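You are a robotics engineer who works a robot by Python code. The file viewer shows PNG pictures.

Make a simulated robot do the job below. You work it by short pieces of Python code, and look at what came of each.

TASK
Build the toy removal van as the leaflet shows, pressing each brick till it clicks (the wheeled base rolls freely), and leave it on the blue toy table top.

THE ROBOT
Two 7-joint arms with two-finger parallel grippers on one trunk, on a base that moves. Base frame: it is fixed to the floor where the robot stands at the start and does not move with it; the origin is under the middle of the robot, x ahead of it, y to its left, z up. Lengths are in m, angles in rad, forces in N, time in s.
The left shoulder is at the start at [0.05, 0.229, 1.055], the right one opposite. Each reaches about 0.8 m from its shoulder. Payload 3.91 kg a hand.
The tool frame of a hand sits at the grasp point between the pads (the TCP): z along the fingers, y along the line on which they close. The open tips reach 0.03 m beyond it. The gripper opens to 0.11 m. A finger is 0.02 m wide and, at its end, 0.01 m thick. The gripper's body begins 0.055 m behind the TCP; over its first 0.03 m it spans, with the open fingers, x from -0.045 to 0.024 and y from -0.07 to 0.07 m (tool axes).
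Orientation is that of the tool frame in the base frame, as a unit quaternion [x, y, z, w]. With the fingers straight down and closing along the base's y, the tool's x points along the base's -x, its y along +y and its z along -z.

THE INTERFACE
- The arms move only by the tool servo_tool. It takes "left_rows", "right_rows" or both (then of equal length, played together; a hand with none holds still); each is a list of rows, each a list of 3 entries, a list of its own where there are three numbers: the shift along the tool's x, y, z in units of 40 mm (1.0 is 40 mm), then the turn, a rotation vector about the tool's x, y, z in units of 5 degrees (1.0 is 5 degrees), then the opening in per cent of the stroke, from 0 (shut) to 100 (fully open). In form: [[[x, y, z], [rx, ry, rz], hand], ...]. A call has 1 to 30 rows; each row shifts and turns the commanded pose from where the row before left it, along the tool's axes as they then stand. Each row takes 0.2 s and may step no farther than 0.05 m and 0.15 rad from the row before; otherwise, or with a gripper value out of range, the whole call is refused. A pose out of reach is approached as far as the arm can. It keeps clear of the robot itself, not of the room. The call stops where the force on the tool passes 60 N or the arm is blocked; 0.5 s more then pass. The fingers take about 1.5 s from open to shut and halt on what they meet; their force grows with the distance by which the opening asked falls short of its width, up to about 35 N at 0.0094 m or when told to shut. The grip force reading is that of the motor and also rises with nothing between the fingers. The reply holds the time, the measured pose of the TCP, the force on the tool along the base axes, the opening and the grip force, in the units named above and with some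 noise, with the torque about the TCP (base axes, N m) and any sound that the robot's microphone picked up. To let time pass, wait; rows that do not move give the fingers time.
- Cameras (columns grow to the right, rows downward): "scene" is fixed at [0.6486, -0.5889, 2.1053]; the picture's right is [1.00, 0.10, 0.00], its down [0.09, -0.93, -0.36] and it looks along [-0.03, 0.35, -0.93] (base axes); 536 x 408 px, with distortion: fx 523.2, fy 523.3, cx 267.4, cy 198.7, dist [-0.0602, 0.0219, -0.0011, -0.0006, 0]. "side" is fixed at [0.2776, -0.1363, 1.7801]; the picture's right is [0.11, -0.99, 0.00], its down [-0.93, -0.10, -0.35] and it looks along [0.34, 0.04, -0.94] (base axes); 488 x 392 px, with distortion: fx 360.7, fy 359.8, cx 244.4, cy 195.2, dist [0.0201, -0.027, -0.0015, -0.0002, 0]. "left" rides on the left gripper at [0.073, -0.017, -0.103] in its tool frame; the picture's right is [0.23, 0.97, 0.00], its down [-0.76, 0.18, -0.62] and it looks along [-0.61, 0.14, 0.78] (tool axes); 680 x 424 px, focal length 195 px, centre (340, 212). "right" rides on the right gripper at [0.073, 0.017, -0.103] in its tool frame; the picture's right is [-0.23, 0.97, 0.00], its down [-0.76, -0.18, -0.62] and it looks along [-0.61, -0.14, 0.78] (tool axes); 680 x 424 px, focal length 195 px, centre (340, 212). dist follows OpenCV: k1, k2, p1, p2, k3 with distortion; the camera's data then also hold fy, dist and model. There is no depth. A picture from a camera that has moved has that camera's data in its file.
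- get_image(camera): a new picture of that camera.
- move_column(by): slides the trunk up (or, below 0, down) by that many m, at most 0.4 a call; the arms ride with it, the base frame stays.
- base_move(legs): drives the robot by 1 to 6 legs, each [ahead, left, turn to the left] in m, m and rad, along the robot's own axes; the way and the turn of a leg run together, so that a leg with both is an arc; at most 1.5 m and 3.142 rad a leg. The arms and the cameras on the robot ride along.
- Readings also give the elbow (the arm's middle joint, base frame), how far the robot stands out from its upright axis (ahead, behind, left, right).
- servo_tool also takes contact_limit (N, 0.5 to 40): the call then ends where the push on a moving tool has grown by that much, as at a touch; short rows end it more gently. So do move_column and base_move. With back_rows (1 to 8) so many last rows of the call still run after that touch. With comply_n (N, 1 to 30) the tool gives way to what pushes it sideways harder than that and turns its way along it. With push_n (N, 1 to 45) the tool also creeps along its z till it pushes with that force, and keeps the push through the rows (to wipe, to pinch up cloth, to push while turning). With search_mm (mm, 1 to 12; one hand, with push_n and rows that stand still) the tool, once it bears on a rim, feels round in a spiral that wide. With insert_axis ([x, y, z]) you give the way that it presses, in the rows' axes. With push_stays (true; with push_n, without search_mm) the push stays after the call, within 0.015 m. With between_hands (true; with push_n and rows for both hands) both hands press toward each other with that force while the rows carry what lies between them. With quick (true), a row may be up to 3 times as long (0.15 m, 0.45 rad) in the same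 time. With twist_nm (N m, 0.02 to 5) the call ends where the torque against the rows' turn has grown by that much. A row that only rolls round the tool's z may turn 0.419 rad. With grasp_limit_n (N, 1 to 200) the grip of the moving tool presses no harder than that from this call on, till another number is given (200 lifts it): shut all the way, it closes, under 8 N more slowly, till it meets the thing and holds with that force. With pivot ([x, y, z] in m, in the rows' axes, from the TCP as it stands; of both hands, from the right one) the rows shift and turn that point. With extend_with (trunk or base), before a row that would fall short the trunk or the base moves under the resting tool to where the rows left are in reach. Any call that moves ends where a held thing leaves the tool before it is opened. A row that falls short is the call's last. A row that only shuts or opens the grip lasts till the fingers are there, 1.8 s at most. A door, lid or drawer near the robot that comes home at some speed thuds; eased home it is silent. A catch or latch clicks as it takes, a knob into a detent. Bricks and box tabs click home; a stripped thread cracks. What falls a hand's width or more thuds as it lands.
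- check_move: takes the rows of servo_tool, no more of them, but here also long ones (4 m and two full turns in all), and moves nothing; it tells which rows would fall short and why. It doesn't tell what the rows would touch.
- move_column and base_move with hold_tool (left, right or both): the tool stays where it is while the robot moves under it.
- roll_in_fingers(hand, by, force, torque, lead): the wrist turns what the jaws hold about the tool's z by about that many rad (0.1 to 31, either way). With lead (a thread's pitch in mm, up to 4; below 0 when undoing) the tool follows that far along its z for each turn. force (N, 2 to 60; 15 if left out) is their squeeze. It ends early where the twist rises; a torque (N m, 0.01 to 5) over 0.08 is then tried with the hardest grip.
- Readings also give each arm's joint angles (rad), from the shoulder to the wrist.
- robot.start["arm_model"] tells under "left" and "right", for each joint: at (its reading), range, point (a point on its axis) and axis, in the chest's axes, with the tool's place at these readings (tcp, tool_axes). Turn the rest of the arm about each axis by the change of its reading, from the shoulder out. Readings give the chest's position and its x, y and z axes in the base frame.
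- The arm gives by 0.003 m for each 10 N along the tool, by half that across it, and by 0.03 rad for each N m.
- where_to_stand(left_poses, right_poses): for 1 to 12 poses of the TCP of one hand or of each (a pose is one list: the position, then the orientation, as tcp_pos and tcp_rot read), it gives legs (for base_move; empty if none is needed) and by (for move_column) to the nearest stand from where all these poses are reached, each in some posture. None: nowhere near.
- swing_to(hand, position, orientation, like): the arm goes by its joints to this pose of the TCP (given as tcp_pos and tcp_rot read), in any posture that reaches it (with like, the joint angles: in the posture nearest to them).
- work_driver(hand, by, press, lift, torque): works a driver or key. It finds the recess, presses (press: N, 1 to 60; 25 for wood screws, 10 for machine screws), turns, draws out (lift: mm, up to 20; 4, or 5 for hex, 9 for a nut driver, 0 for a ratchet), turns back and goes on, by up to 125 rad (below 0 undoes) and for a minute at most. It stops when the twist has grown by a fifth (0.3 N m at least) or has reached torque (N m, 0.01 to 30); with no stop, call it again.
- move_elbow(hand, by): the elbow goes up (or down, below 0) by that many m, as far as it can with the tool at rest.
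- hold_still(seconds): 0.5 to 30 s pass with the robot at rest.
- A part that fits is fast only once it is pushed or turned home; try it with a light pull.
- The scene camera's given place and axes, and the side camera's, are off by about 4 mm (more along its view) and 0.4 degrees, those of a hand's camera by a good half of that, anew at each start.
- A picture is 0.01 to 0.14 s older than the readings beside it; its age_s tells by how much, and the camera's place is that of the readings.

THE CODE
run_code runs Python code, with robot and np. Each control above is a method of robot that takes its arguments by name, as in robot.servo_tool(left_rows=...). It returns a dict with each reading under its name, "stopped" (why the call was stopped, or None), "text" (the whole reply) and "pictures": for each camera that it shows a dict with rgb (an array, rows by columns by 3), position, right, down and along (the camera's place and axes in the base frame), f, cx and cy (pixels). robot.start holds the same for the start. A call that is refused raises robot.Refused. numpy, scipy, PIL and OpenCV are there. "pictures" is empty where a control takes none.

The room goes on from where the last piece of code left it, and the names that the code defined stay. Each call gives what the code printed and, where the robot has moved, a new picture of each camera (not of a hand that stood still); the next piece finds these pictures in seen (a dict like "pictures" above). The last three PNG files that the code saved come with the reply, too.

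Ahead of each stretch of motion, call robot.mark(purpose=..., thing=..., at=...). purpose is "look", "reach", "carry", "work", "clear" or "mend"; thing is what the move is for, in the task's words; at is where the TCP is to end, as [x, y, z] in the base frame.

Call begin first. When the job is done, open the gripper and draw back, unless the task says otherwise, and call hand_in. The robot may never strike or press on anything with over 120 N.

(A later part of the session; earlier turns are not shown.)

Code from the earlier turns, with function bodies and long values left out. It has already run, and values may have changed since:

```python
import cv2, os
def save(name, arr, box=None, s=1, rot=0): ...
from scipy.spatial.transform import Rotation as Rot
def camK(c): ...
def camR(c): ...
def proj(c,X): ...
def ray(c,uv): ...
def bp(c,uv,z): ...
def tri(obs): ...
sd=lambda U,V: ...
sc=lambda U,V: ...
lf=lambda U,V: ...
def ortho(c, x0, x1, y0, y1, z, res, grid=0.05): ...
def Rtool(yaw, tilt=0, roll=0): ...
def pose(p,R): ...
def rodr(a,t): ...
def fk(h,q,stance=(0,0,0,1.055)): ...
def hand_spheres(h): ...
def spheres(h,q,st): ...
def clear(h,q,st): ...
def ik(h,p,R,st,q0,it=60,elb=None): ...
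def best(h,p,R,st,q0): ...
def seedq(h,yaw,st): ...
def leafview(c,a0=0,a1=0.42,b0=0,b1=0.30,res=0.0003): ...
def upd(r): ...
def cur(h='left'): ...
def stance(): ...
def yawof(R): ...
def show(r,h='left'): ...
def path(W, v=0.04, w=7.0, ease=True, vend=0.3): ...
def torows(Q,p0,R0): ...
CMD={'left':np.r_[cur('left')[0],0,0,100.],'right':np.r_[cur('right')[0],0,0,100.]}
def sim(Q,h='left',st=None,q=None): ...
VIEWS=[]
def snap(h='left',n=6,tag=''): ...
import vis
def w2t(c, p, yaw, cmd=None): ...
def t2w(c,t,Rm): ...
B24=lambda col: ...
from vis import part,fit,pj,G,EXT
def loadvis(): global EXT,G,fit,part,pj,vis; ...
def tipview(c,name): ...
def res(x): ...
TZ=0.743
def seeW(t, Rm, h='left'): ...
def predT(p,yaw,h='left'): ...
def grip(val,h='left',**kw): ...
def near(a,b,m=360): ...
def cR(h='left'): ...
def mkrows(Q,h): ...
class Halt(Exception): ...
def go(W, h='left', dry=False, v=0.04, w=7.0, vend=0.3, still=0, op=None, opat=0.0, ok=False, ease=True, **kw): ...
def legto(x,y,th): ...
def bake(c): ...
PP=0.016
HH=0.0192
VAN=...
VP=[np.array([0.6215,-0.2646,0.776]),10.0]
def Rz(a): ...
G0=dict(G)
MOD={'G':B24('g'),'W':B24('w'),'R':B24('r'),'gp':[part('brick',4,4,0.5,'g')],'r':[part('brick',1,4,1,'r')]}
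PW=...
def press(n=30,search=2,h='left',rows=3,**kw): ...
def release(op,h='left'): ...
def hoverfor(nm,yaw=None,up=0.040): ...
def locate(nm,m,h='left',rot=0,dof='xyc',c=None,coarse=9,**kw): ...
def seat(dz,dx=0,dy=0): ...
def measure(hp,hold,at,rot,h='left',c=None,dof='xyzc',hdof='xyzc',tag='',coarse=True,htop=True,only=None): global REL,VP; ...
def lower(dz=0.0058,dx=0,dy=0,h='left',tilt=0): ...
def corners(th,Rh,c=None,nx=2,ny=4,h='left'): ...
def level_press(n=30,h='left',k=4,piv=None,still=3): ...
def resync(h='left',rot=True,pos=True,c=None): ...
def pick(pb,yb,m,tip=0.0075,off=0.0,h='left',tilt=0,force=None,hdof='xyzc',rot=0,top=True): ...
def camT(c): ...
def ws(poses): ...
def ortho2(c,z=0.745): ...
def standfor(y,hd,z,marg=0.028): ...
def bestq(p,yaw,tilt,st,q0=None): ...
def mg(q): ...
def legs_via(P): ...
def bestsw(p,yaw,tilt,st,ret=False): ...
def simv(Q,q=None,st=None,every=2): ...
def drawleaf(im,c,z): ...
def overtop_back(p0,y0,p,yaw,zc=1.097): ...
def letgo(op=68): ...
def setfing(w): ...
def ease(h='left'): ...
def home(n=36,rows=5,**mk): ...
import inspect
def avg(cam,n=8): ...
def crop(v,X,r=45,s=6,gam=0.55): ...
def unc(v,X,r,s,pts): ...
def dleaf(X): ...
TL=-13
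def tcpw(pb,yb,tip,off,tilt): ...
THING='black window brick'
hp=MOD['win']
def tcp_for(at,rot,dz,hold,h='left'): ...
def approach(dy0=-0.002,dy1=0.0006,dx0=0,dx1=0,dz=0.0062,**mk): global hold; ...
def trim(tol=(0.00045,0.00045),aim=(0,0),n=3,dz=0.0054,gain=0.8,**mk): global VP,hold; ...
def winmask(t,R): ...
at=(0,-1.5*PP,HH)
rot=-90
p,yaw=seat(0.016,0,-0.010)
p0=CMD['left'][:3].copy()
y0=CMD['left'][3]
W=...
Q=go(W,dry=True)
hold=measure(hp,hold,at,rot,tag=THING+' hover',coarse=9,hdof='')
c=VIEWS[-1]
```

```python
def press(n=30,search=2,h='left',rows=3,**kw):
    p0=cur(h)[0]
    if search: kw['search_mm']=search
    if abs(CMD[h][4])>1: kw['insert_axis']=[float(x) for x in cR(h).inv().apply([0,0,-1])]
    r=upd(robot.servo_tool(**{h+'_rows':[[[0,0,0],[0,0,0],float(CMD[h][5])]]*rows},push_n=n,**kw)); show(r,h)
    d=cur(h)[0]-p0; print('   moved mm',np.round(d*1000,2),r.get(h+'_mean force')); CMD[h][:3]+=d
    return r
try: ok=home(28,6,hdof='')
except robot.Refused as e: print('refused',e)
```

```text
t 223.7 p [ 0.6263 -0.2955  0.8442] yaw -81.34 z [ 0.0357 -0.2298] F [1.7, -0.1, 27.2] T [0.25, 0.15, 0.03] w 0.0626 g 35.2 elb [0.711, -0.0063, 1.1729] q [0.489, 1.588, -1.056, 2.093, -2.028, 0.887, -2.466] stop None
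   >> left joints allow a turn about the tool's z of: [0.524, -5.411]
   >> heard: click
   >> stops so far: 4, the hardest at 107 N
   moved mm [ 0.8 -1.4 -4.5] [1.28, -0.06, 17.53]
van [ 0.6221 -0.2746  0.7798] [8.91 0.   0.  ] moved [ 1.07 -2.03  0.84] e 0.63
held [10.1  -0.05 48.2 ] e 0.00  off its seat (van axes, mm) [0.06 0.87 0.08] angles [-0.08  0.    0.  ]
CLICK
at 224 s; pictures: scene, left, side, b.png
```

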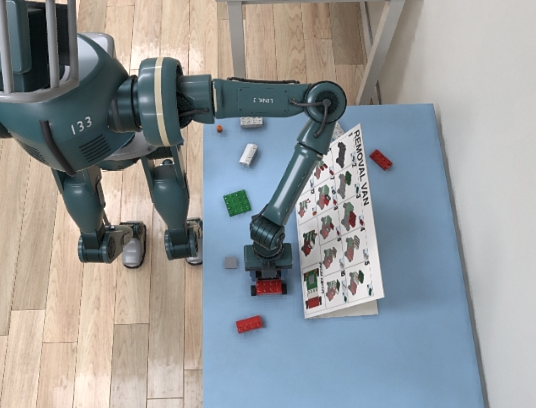

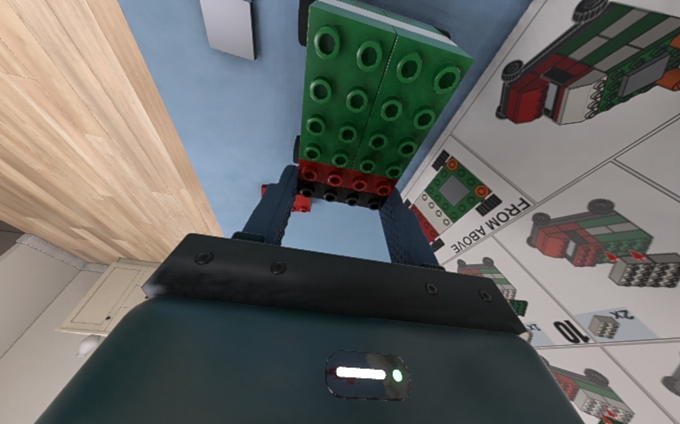

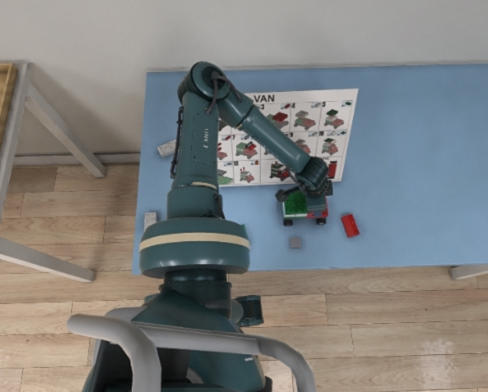

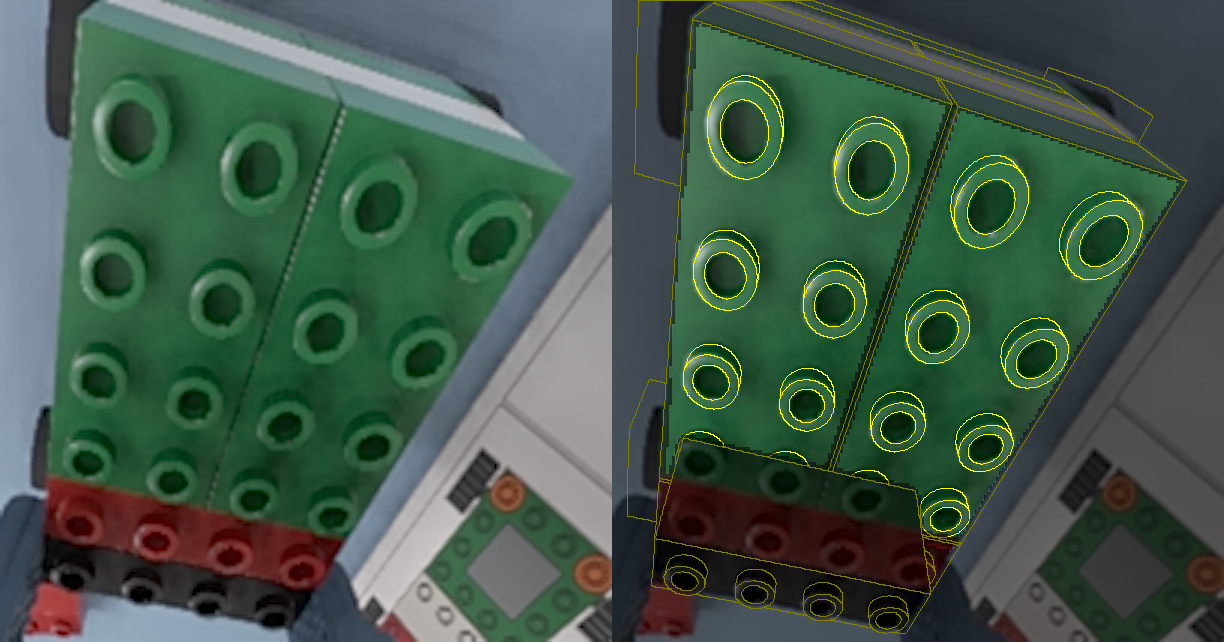

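```python
letgo(68); VP[0][2]=0.776
print(MOD['ws']); MOD['rs']=[dict(MOD['ws'][0],col='r')]
def fitW(c,m,x,y,a,dof='xyc',coarse=9,out='a.png',z=TZ,**kw):
    pt,Rt=camT(c); t=Rt.inv().apply(np.array([x,y,z])-pt); R=(Rt.inv()*Rz(a)).as_matrix()
    t,R,e=fit(c,m,t,R,dof,out=out,coarse=coarse,**kw)
    return pt+Rt.apply(t),near((Rt*Rot.from_matrix(R)).as_euler('ZYX',degrees=True)[0],a),e
x=fitW(VIEWS[66],MOD['rs'],0.575,-0.425,112,coarse=16); print(x)
```

```text
t 224.3 p [ 0.6258 -0.2931  0.8446] yaw -81.19 z [ 0.033  -0.2272] F [1.2, 0.5, 4.1] T [-0.06, -0.05, 0.06] w 0.0626 g 35.1 elb [0.7119, -0.0055, 1.1759] q [0.487, 1.597, -1.056, 2.103, -2.026, 0.887, -2.461] stop None
   >> left joints allow a turn about the tool's z of: [0.524, -5.411]
   >> stops so far: 4, the hardest at 107 N
   moved mm [-0.5  2.4  0.4] [1.09, 0.05, 12.87]
t 224.9 p [ 0.6238 -0.293   0.8433] yaw -81.19 z [ 0.033  -0.2272] F [-0.3, -0.1, 0.7] T [-0.01, -0.01, 0.03] w 0.0748 g 0.0 elb [0.7119, -0.0055, 1.1759] q [0.483, 1.597, -1.059, 2.105, -2.033, 0.883, -2.456] stop None
   >> left joints allow a turn about the tool's z of: [0.524, -5.411]
   >> stops so far: 4, the hardest at 107 N
[{'kind': 'slope', 'nx': 2, 'ny': 4, 'h': 1, 'col': 'w', 'at': array([0., 0., 0.]), 'rot': 0}]
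(array([ 0.59101337, -0.43011649,  0.743     ]), np.float64(110.81868895094283), 0.9120570421218872)
at 225 s; pictures: scene, left, side, a.png
```

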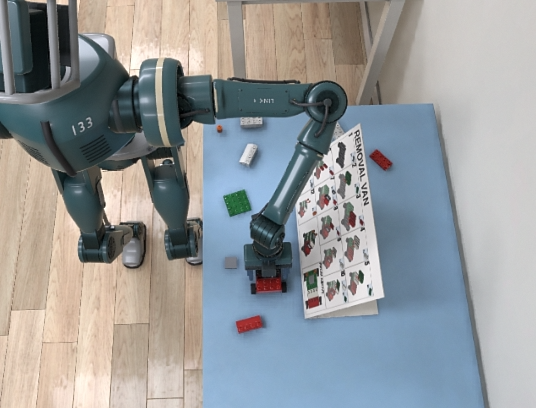

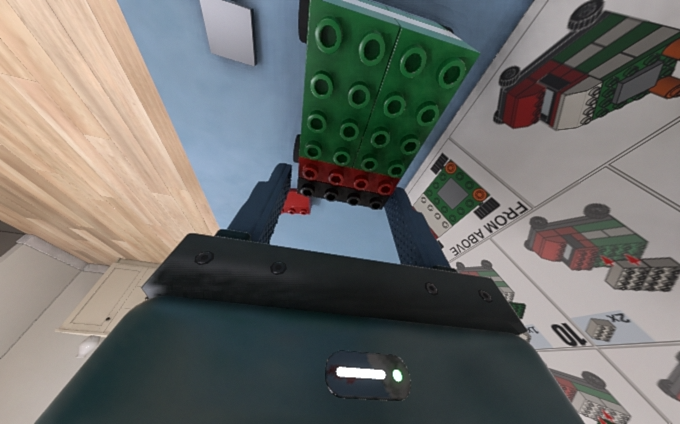

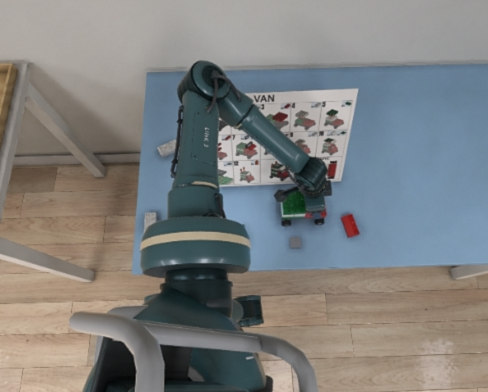

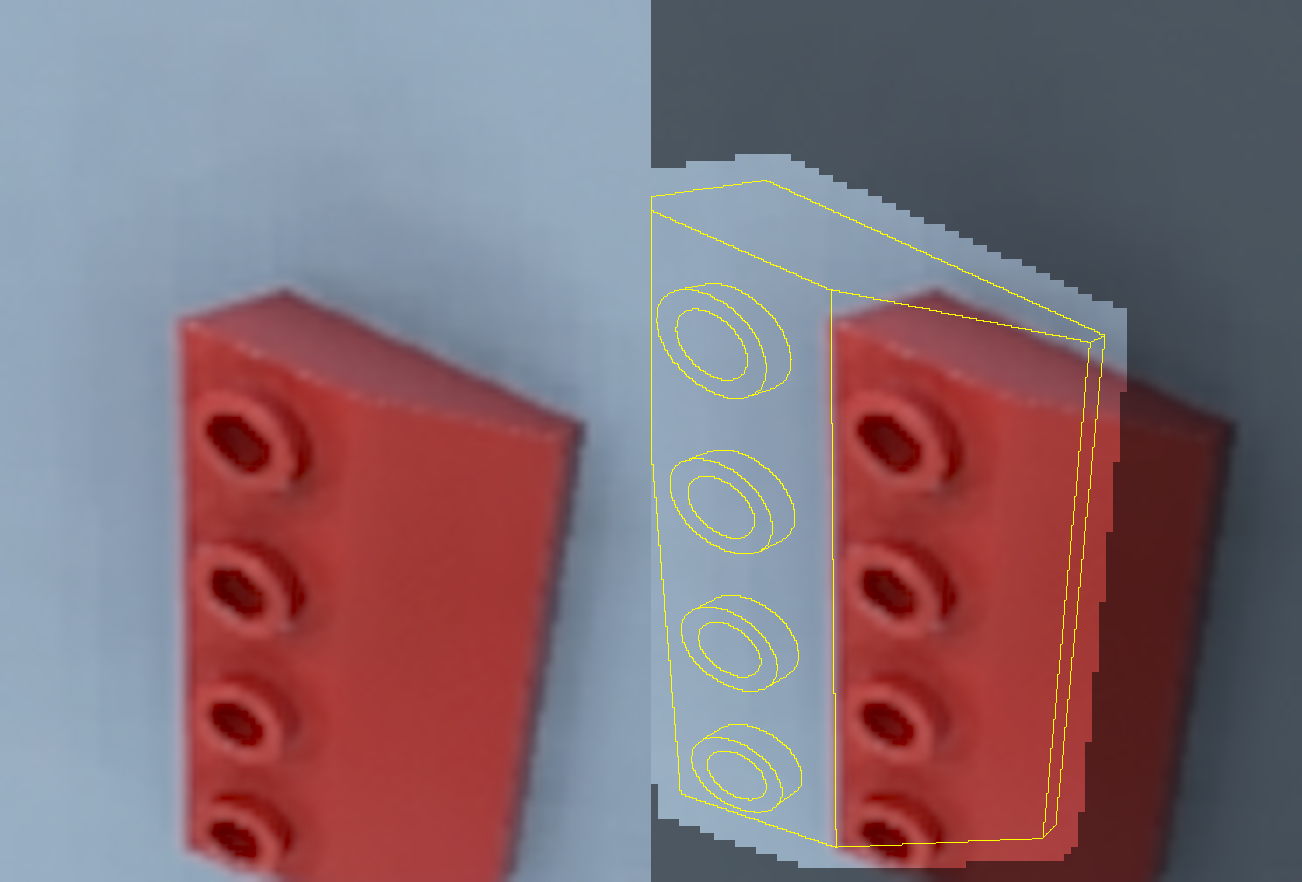

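```python
print(G); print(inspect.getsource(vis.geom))
x=fitW(VIEWS[66],MOD['rs'],0.592,-0.414,110.5,coarse=9); print(x)
x=fitW(VIEWS[72],MOD['rs'],x[0][0],x[0][1],x[1],coarse=9,out='b.png'); print(x)
```

```text
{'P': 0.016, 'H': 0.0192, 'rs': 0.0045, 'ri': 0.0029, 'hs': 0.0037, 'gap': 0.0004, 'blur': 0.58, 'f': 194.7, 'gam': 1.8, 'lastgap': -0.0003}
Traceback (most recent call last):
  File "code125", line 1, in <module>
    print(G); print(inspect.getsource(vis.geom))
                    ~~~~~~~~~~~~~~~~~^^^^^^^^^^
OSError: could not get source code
at 225 s; pictures: none, as the robot has not moved
```

```python
s=open('vis.py').read(); i=s.find('def geom'); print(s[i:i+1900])
x=fitW(VIEWS[66],MOD['rs'],0.592,-0.414,110.5,coarse=9); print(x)
x=fitW(VIEWS[72],MOD['rs'],x[0][0],x[0][1],x[1],coarse=9,out='b.png'); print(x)
```

```text
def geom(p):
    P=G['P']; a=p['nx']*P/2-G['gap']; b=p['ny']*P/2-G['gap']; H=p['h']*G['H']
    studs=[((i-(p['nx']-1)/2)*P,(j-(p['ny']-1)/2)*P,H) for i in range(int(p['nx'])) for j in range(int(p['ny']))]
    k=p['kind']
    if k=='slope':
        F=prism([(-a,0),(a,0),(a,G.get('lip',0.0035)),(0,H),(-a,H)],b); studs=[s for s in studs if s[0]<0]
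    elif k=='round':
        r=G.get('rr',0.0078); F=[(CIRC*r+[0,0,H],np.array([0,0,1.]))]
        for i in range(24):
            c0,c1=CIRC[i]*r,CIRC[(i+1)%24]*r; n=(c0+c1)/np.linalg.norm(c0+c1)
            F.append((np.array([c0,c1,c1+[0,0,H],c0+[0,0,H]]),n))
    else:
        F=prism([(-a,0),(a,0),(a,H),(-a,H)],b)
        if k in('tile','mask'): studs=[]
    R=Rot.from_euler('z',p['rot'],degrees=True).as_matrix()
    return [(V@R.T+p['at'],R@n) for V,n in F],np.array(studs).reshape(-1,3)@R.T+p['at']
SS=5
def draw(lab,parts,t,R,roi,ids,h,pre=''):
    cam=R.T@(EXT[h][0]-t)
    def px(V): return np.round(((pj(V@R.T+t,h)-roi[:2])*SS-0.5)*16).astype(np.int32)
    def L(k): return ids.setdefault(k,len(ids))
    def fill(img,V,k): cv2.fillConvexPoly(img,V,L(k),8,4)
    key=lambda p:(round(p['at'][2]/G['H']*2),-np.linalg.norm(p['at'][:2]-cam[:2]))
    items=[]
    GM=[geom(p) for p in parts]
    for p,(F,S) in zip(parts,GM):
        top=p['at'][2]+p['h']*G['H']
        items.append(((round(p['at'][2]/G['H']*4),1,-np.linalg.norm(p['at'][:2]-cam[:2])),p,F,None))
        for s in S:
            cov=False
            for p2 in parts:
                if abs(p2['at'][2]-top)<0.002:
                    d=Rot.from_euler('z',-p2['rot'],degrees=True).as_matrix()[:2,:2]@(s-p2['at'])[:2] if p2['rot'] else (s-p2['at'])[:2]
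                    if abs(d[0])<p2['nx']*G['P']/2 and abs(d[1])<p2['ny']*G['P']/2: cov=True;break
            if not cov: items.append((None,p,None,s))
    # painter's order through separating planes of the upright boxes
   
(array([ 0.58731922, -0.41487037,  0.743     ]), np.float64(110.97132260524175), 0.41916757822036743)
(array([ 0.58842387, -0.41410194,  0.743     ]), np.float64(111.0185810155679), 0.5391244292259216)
at 225 s; pictures: a.png, b.png
```

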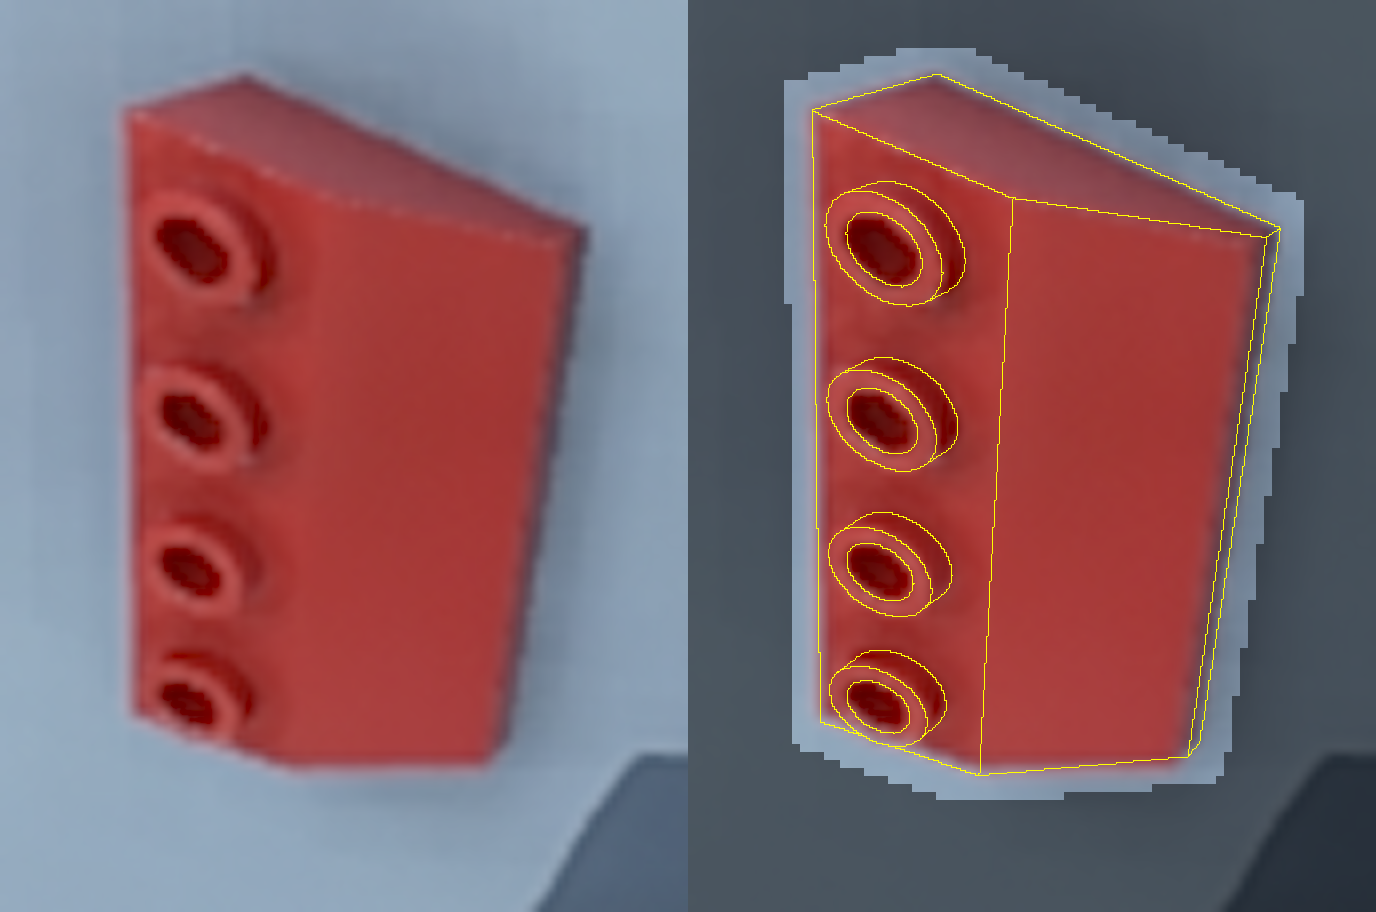

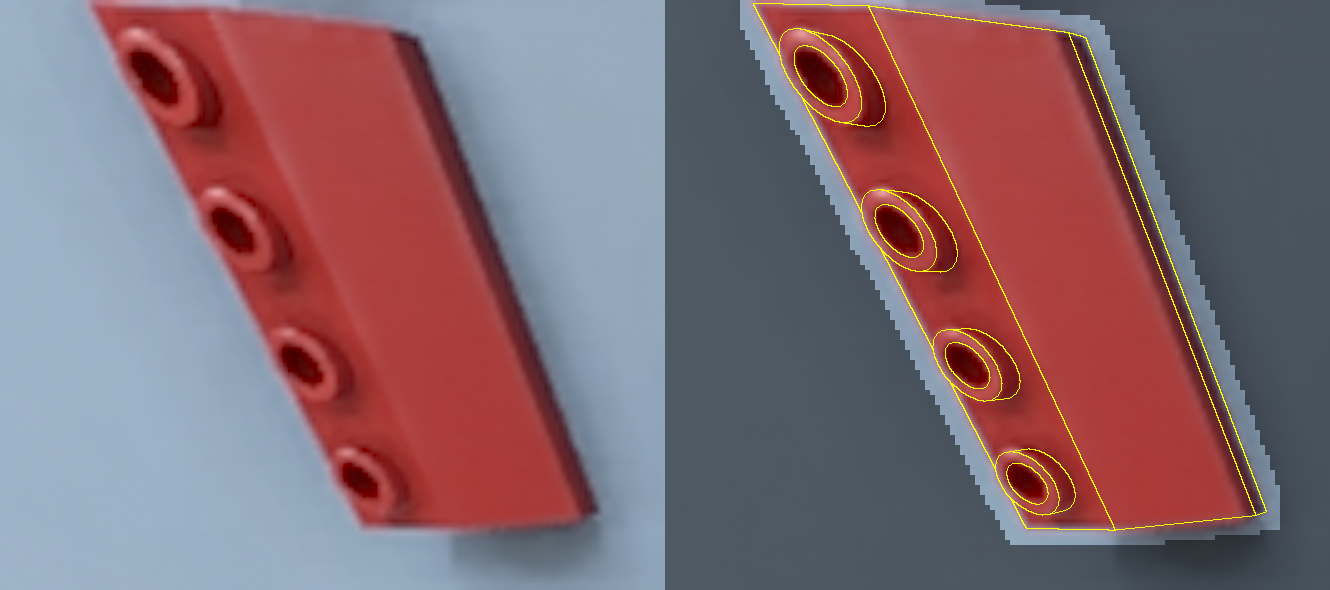

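```python
G['lip']=0.0062; G0['lip']=0.0062
THING='red slope brick'; PW['rs']=(0.588,-0.4145,111.0)
p,yaw=hoverfor('rs',-69.0); p=p+Rtool(yaw).apply([-0.0025,0,0]); p0=CMD['left'][:3].copy(); y0=CMD['left'][3]
W=[(p0[0]+0.002,p0[1]-0.014,p0[2]+0.022,y0,TL),(0.61,-0.375,0.86,-75,-6),(p[0],p[1],p[2]+0.012,yaw,0),(*p,yaw,0)]
Q=go(W,dry=True)
t=robot.check_move(left_rows=mkrows(Q,'left'))['text']
if 'every row' in t:
    robot.mark(purpose='reach',thing=THING,at=list(p))
    go(W,op=74,opat=0.3)
    hp=MOD['rs']; pb,yb=locate('rs',hp)
```

```text
6 rows; model (np.float64(0.068), 0, np.float64(0.0), array([ 0.72,  0.99, -0.96,  1.59, -2.  ,  1.44, -2.44]))
every row is in reach
t 226.6 p [ 0.5897 -0.4178  0.8126] yaw -68.81 z [0. 0.] F [0.1, 0.2, -0.5] T [-0.01, 0.03, 0.03] w 0.0818 g 0.0 elb [0.674, -0.1318, 1.0517] q [0.735, 0.988, -0.977, 1.578, -1.995, 1.435, -2.438] stop None
   >> left joints allow a turn about the tool's z of: [0.524, -5.934]
   >> stops so far: 4, the hardest at 107 N
   err mm [ 0.8  -0.97  1.1 ] rot [0.   0.   0.19]
rs at [ 0.5872 -0.4144  0.741 ] yaw 110.66 e 0.45 free z [ 0.5869 -0.4139  0.7423] gap 0.52
at 227 s; pictures: scene, left, side, a.png
```

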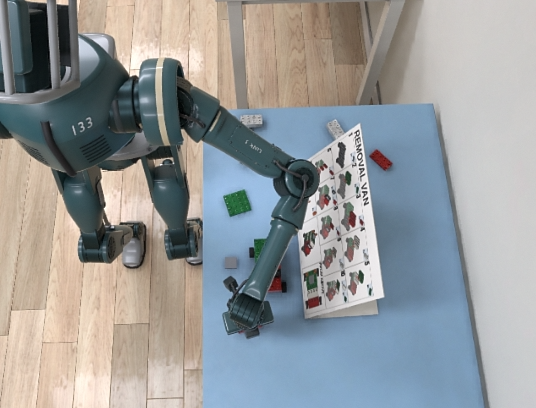

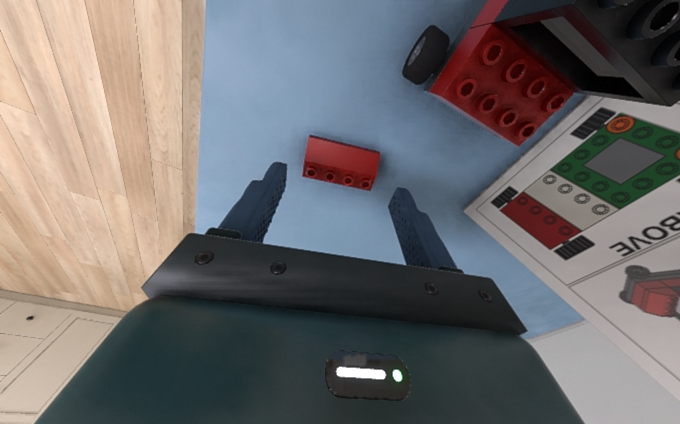

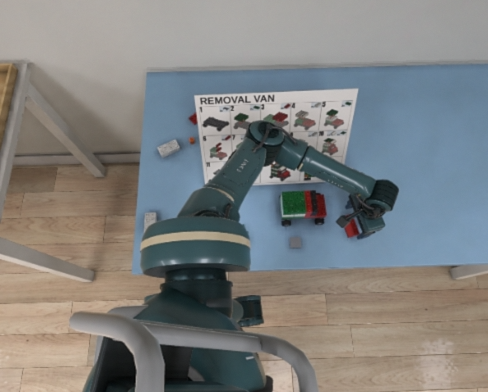

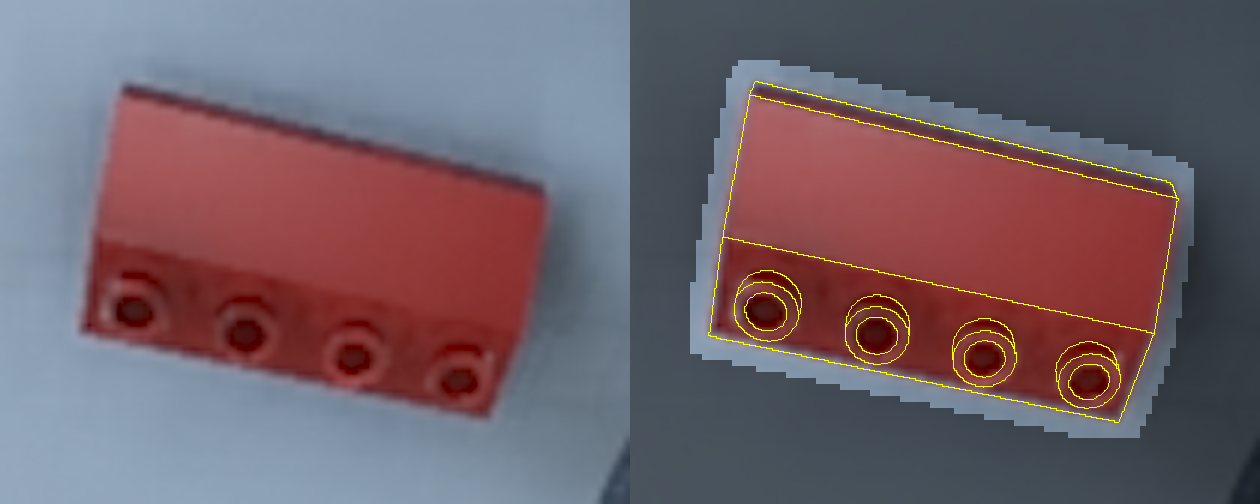

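```python
pb[2]=0.742
hold=pick(pb,yb-180,hp,tip=0.0058,off=-0.0025,rot=180)
at=(0,-3*PP,HH); rot=-90
p,yaw=seat(0.015,0,-0.010); yaw=near(yaw,99); p0=CMD['left'][:3].copy(); y0=CMD['left'][3]; print(p,yaw)
W=[(p0[0],p0[1],p0[2]+0.025,y0+5),(0.603,-0.395,0.84,5),(0.622,-0.365,0.85,70),(*p,yaw)]
Q=go(W,dry=True,w=8.3); _=simv(Q,every=3)
```

```text
t 228.7 p [ 0.5896 -0.4186  0.7773] yaw -69.38 z [0. 0.] F [0.0, 0.0, -0.8] T [-0.01, -0.03, 0.01] w 0.0818 g 0.1 elb [0.6645, -0.1349, 1.0441] q [0.696, 0.949, -1.005, 1.508, -2.03, 1.36, -2.466] stop None
   >> left joints allow a turn about the tool's z of: [0.524, -5.934]
   >> stops so far: 4, the hardest at 107 N
   err mm [ 1.5  -1.85  1.  ] rot [ 0.    0.   -0.04]
t 229.7 p [ 0.5896 -0.4186  0.7771] yaw -69.38 z [0. 0.] F [-0.7, 0.4, -0.6] T [-0.02, 0.02, 0.03] w 0.0624 g 34.8 elb [0.6645, -0.1349, 1.0441] q [0.696, 0.948, -1.007, 1.508, -2.03, 1.36, -2.466] stop None
   >> left joints allow a turn about the tool's z of: [0.524, -5.934]
   >> stops so far: 4, the hardest at 107 N
held [ 2.31 -0.1  34.03] [110.92   0.     0.  ] e 0.57
[ 0.63064675 -0.3296045   0.84423465] 98.6495096358043
22 rows; model (np.float64(0.068), 22, np.float64(0.0), array([ 0.32,  1.28, -0.6 ,  1.86, -1.92,  1.41,  0.45]))
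every row is in reach
0 [  0.588  -0.417   0.776 -69.339] q [ 0.7   0.95 -1.01  1.51 -2.03  1.36 -2.46] elb [ 0.663 -0.134  1.038] cl 0.092 e 0.0000
3 [  0.589  -0.415   0.817 -50.167] q [ 0.71  0.99 -0.94  1.6  -2.    1.45 -2.11] elb [ 0.67  -0.129  1.05 ] cl 0.099 e 0.0000
6 [  0.595  -0.407   0.832 -25.546] q [ 0.68  1.02 -0.88  1.65 -1.99  1.49 -1.68] elb [ 0.675 -0.119  1.053] cl 0.096 e 0.0000
9 [ 0.601 -0.397  0.839 -0.925] q [ 0.64  1.06 -0.83  1.69 -1.99  1.51 -1.26] elb [ 0.679 -0.108  1.056] cl 0.092 e 0.0000
12 [ 0.608 -0.388  0.844 23.695] q [ 0.59  1.09 -0.77  1.71 -1.98  1.52 -0.84] elb [ 0.683 -0.098  1.058] cl 0.089 e 0.0000
15 [ 0.615 -0.378  0.849 48.316] q [ 0.54  1.12 -0.72  1.74 -1.97  1.52 -0.43] elb [ 0.686 -0.087  1.062] cl 0.086 e 0.0000
18 [ 0.623 -0.363  0.85  72.937] q [ 0.47  1.16 -0.66  1.78 -1.96  1.5  -0.01] elb [ 0.691 -0.071  1.068] cl 0.083 e 0.0000
21 [ 0.63  -0.335  0.845 95.109] q [ 0.35  1.26 -0.61  1.85 -1.93  1.42  0.39] elb [ 0.699 -0.047  1.086] cl 0.070 e 0.0000
22 [ 0.631 -0.33   0.844 98.65 ] q [ 0.32  1.28 -0.6   1.86 -1.92  1.41  0.45] elb [ 0.7   -0.043  1.09 ] cl 0.068 e 0.0000
at 230 s; pictures: scene, left, side, a.png
```

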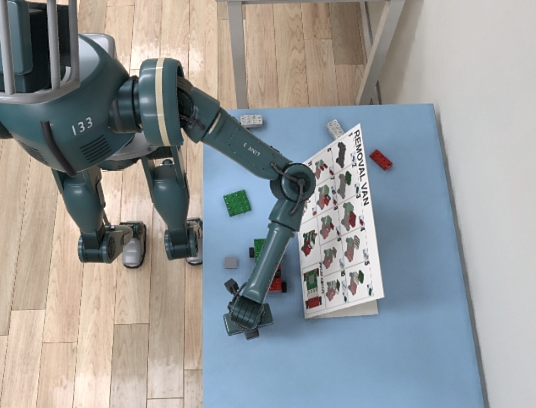

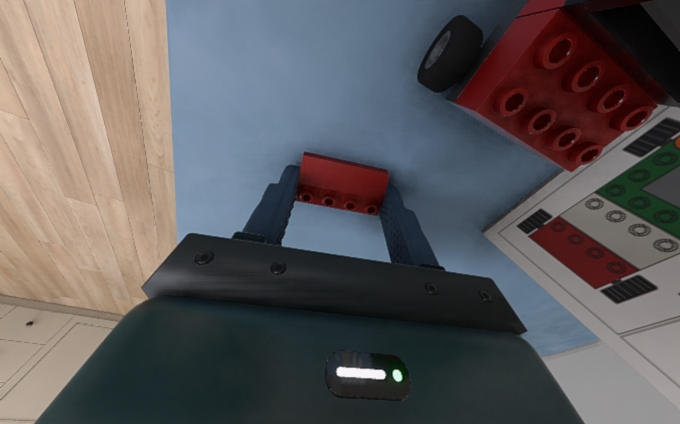

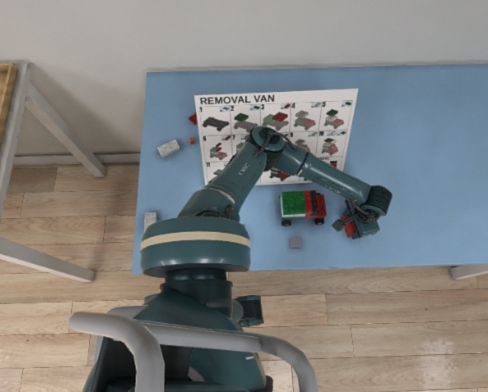

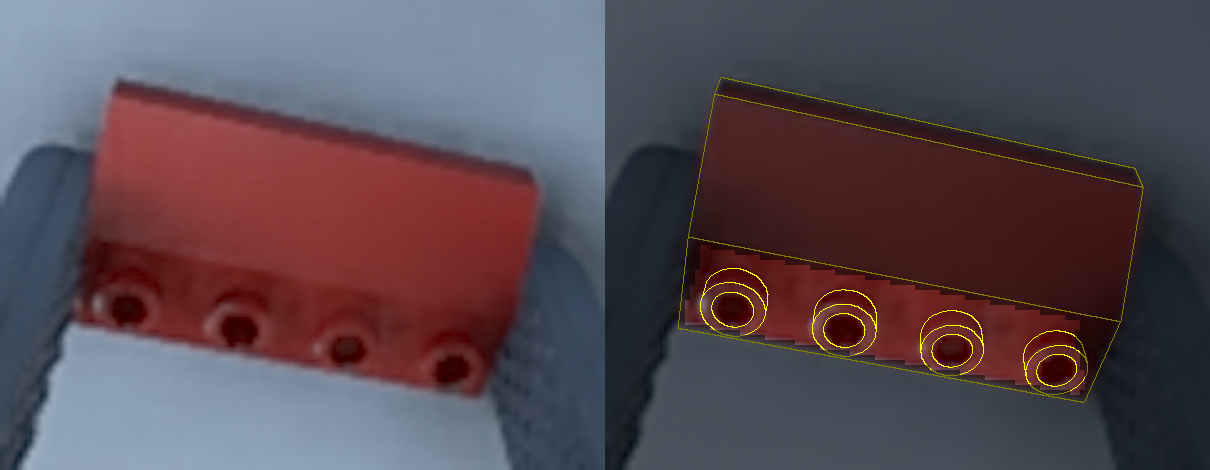

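```python
robot.mark(purpose='carry',thing=THING,at=list(p))
go(W,w=8.3)
hold0=hold
hold=measure(hp,hold,at,rot,tag=THING+' hover',coarse=9)
```

```text
t 234.5 p [ 0.6329 -0.3311  0.8444] yaw 99.08 z [0. 0.] F [0.1, 0.1, 0.1] T [-0.01, 0.01, 0.01] w 0.0624 g 35.3 elb [0.7, -0.0466, 1.0948] q [0.358, 1.285, -0.646, 1.854, -1.908, 1.393, 0.457] stop None
   >> left joints allow a turn about the tool's z of: [3.491, -2.967]
   >> stops so far: 4, the hardest at 107 N
   err mm [ 2.25 -1.5   0.17] rot [-0.   -0.    0.43]
van [ 0.6215 -0.272   0.7773] [8.75 0.   0.  ] moved [-0.63  2.58  1.25] e 0.80
held [ 2.07  0.34 34.59] e 0.66  off its seat (van axes, mm) [ -0.06 -12.41  13.19] angles [0.12 0.   0.  ]
at 234 s; pictures: scene, left, side, a.png, b.png
```

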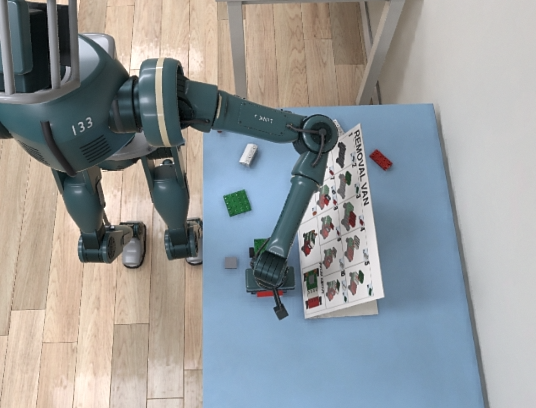

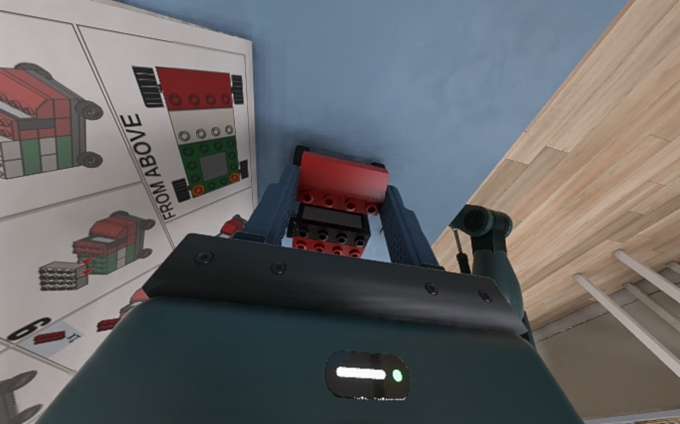

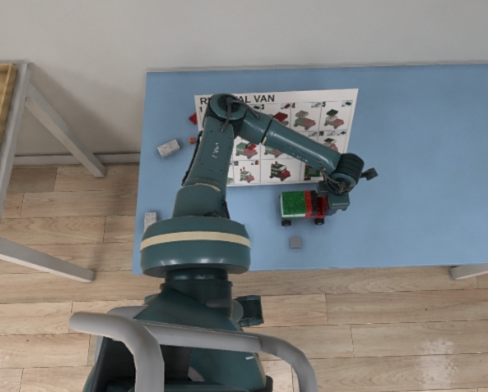

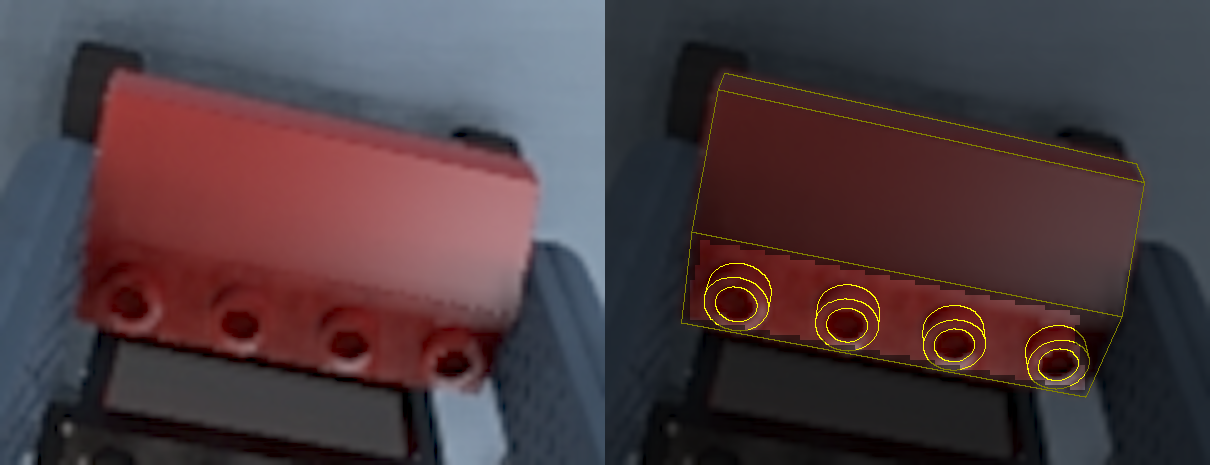

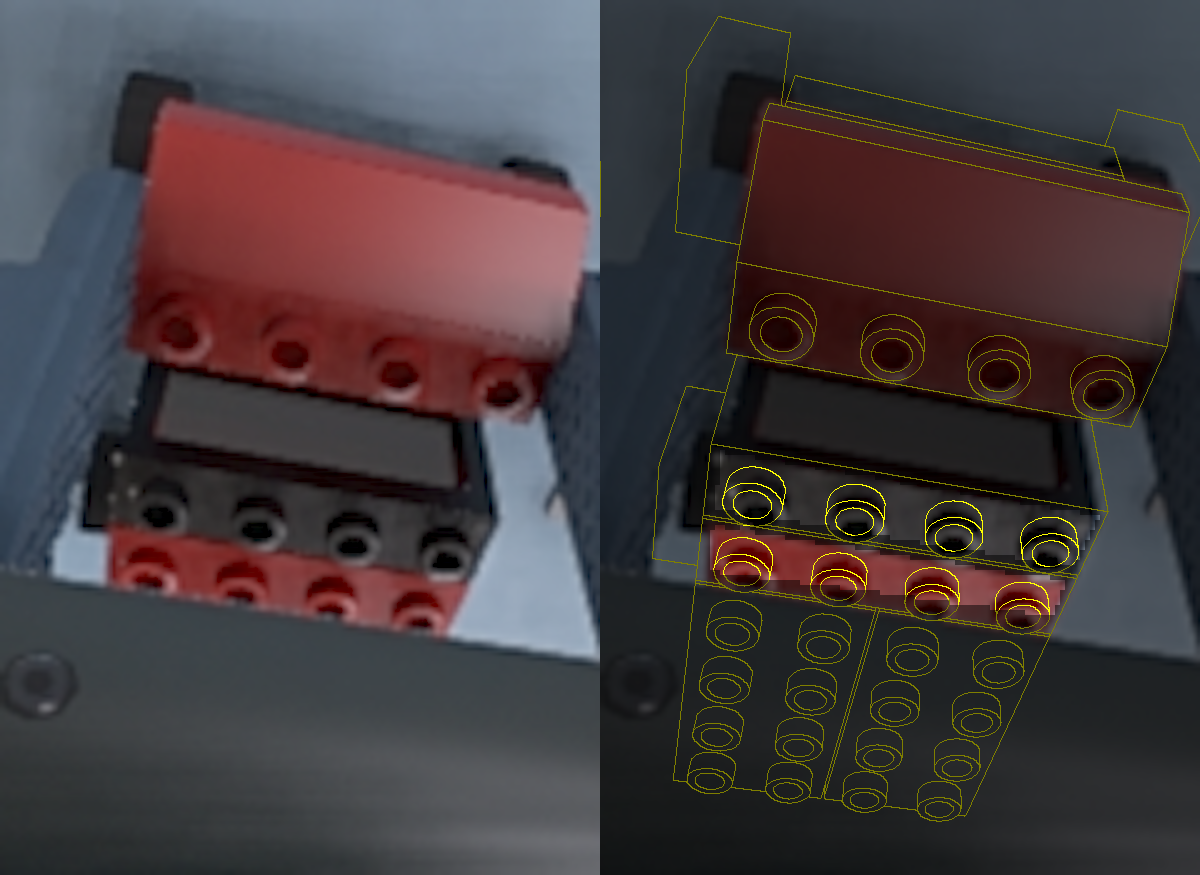

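```python
c=VIEWS[-1]
hold=(np.array([0.0022,0.00005,0.0343]),hold0[1])
fr=[(hp,*hold)]
for z0,dof,top in ((0.775,'xyc',False),(0.773,'xyzc',False),(0.773,'xyzc',True)):
    tv,Rv=predT([VP[0][0],VP[0][1]-0.001,z0],VP[1])
    tv,Rv,e=fit(c,VAN,tv,Rv,dof,front=fr,out='b.png' if top else 'a.png',coarse=3,top=top,fg=False)
    print(dof,top,np.round(seeW(tv,Rv,'left')[0],4),np.round(seeW(tv,Rv,'left')[1][0],2),'e %.2f'%e,np.round((Rv.T@(hold[0]-tv)-at)*1000,2))
print(camT(c)[0],cur()[0],CMD['left'])
```

```text
xyc False [ 0.6212 -0.2717  0.775 ] 8.86 e 0.76 [  0.38 -12.92  15.73]
xyzc False [ 0.6208 -0.2715  0.7743] 8.8 e 0.76 [  0.74 -13.14  16.47]
xyzc True [ 0.6205 -0.2688  0.7726] 8.44 e 0.85 [  1.11 -15.85  18.1 ]
[ 0.63385242 -0.33204398  0.84361974] [ 0.6329 -0.3311  0.8444] [ 0.63064675 -0.3296045   0.84423465 98.64950964  0.          0.        ]
at 234 s; pictures: a.png, b.png
```

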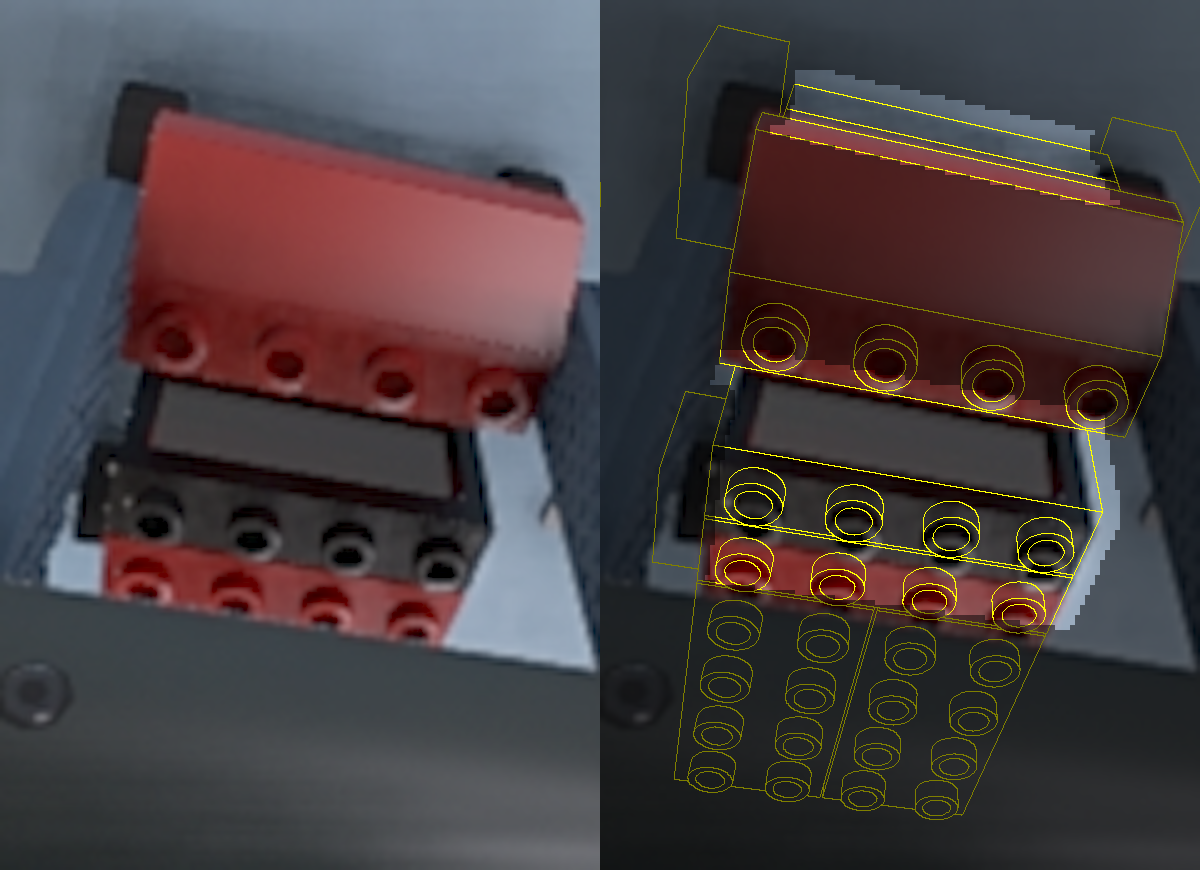

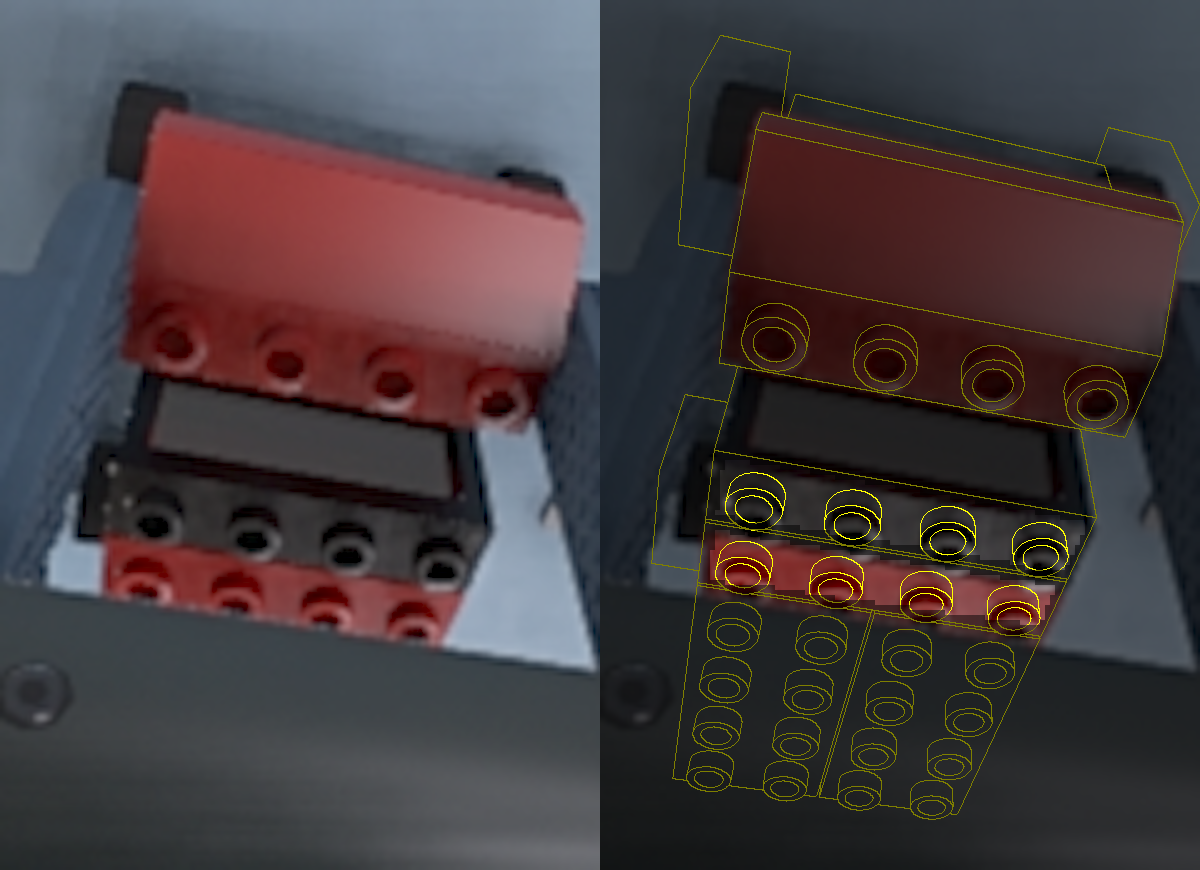

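```python
def multi(c,hold,dys=(0,.002,.004,.006,.008),dxs=(0,),z0=None,top=True):
    fr=[(hp,*hold)]; out=[]
    for dy in dys:
      for dx in dxs:
        p_=VP[0]+Rz(VP[1]).apply([dx,dy,0]); p_[2]=z0 or p_[2]
        tv,Rv=predT(p_,VP[1])
        tv,Rv,e=fit(c,VAN,tv,Rv,'xyc',front=fr,coarse=False,top=top,fg=False,it=6)
        tv,Rv,e=fit(c,VAN,tv,Rv,'xyzc',front=fr,coarse=False,top=top,fg=False)
        s=seeW(tv,Rv,'left'); out.append((e,s[0],s[1][0],tv,Rv))
        print(dy,np.round(s[0],4),np.round(s[1][0],2),'e %.2f'%e,np.round((Rv.T@(hold[0]-tv)-at)*1000,2))
    return min(out,key=lambda a:a[0])
b=multi(c,hold,z0=0.776)
VP=[b[1],b[2]]; hold=measure(hp,hold,at,rot,c=c,hdof='',coarse=False)
```

```text
0 [ 0.6212 -0.2715  0.7773] 8.61 e 0.74 [  0.62 -13.05  13.47]
0.002 [ 0.6197 -0.2669  0.7744] 8.56 e 0.51 [  1.5  -17.8   16.32]
0.004 [ 0.6197 -0.2672  0.7746] 8.55 e 0.51 [  1.48 -17.57  16.09]
0.006 [ 0.6197 -0.2674  0.7752] 8.96 e 0.59 [  1.05 -17.37  15.54]
0.008 [ 0.6195 -0.2629  0.7769] 8.78 e 0.87 [  0.82 -21.79  13.86]
van [ 0.6196 -0.2669  0.7744] [8.55 0.   0.  ] moved [-0.02  0.03 -0.03] e 0.51
held [ 2.2   0.05 34.3 ] e 0.00  off its seat (van axes, mm) [  1.52 -17.84  16.35] angles [0.36 0.   0.  ]
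at 234 s; pictures: b.png
```

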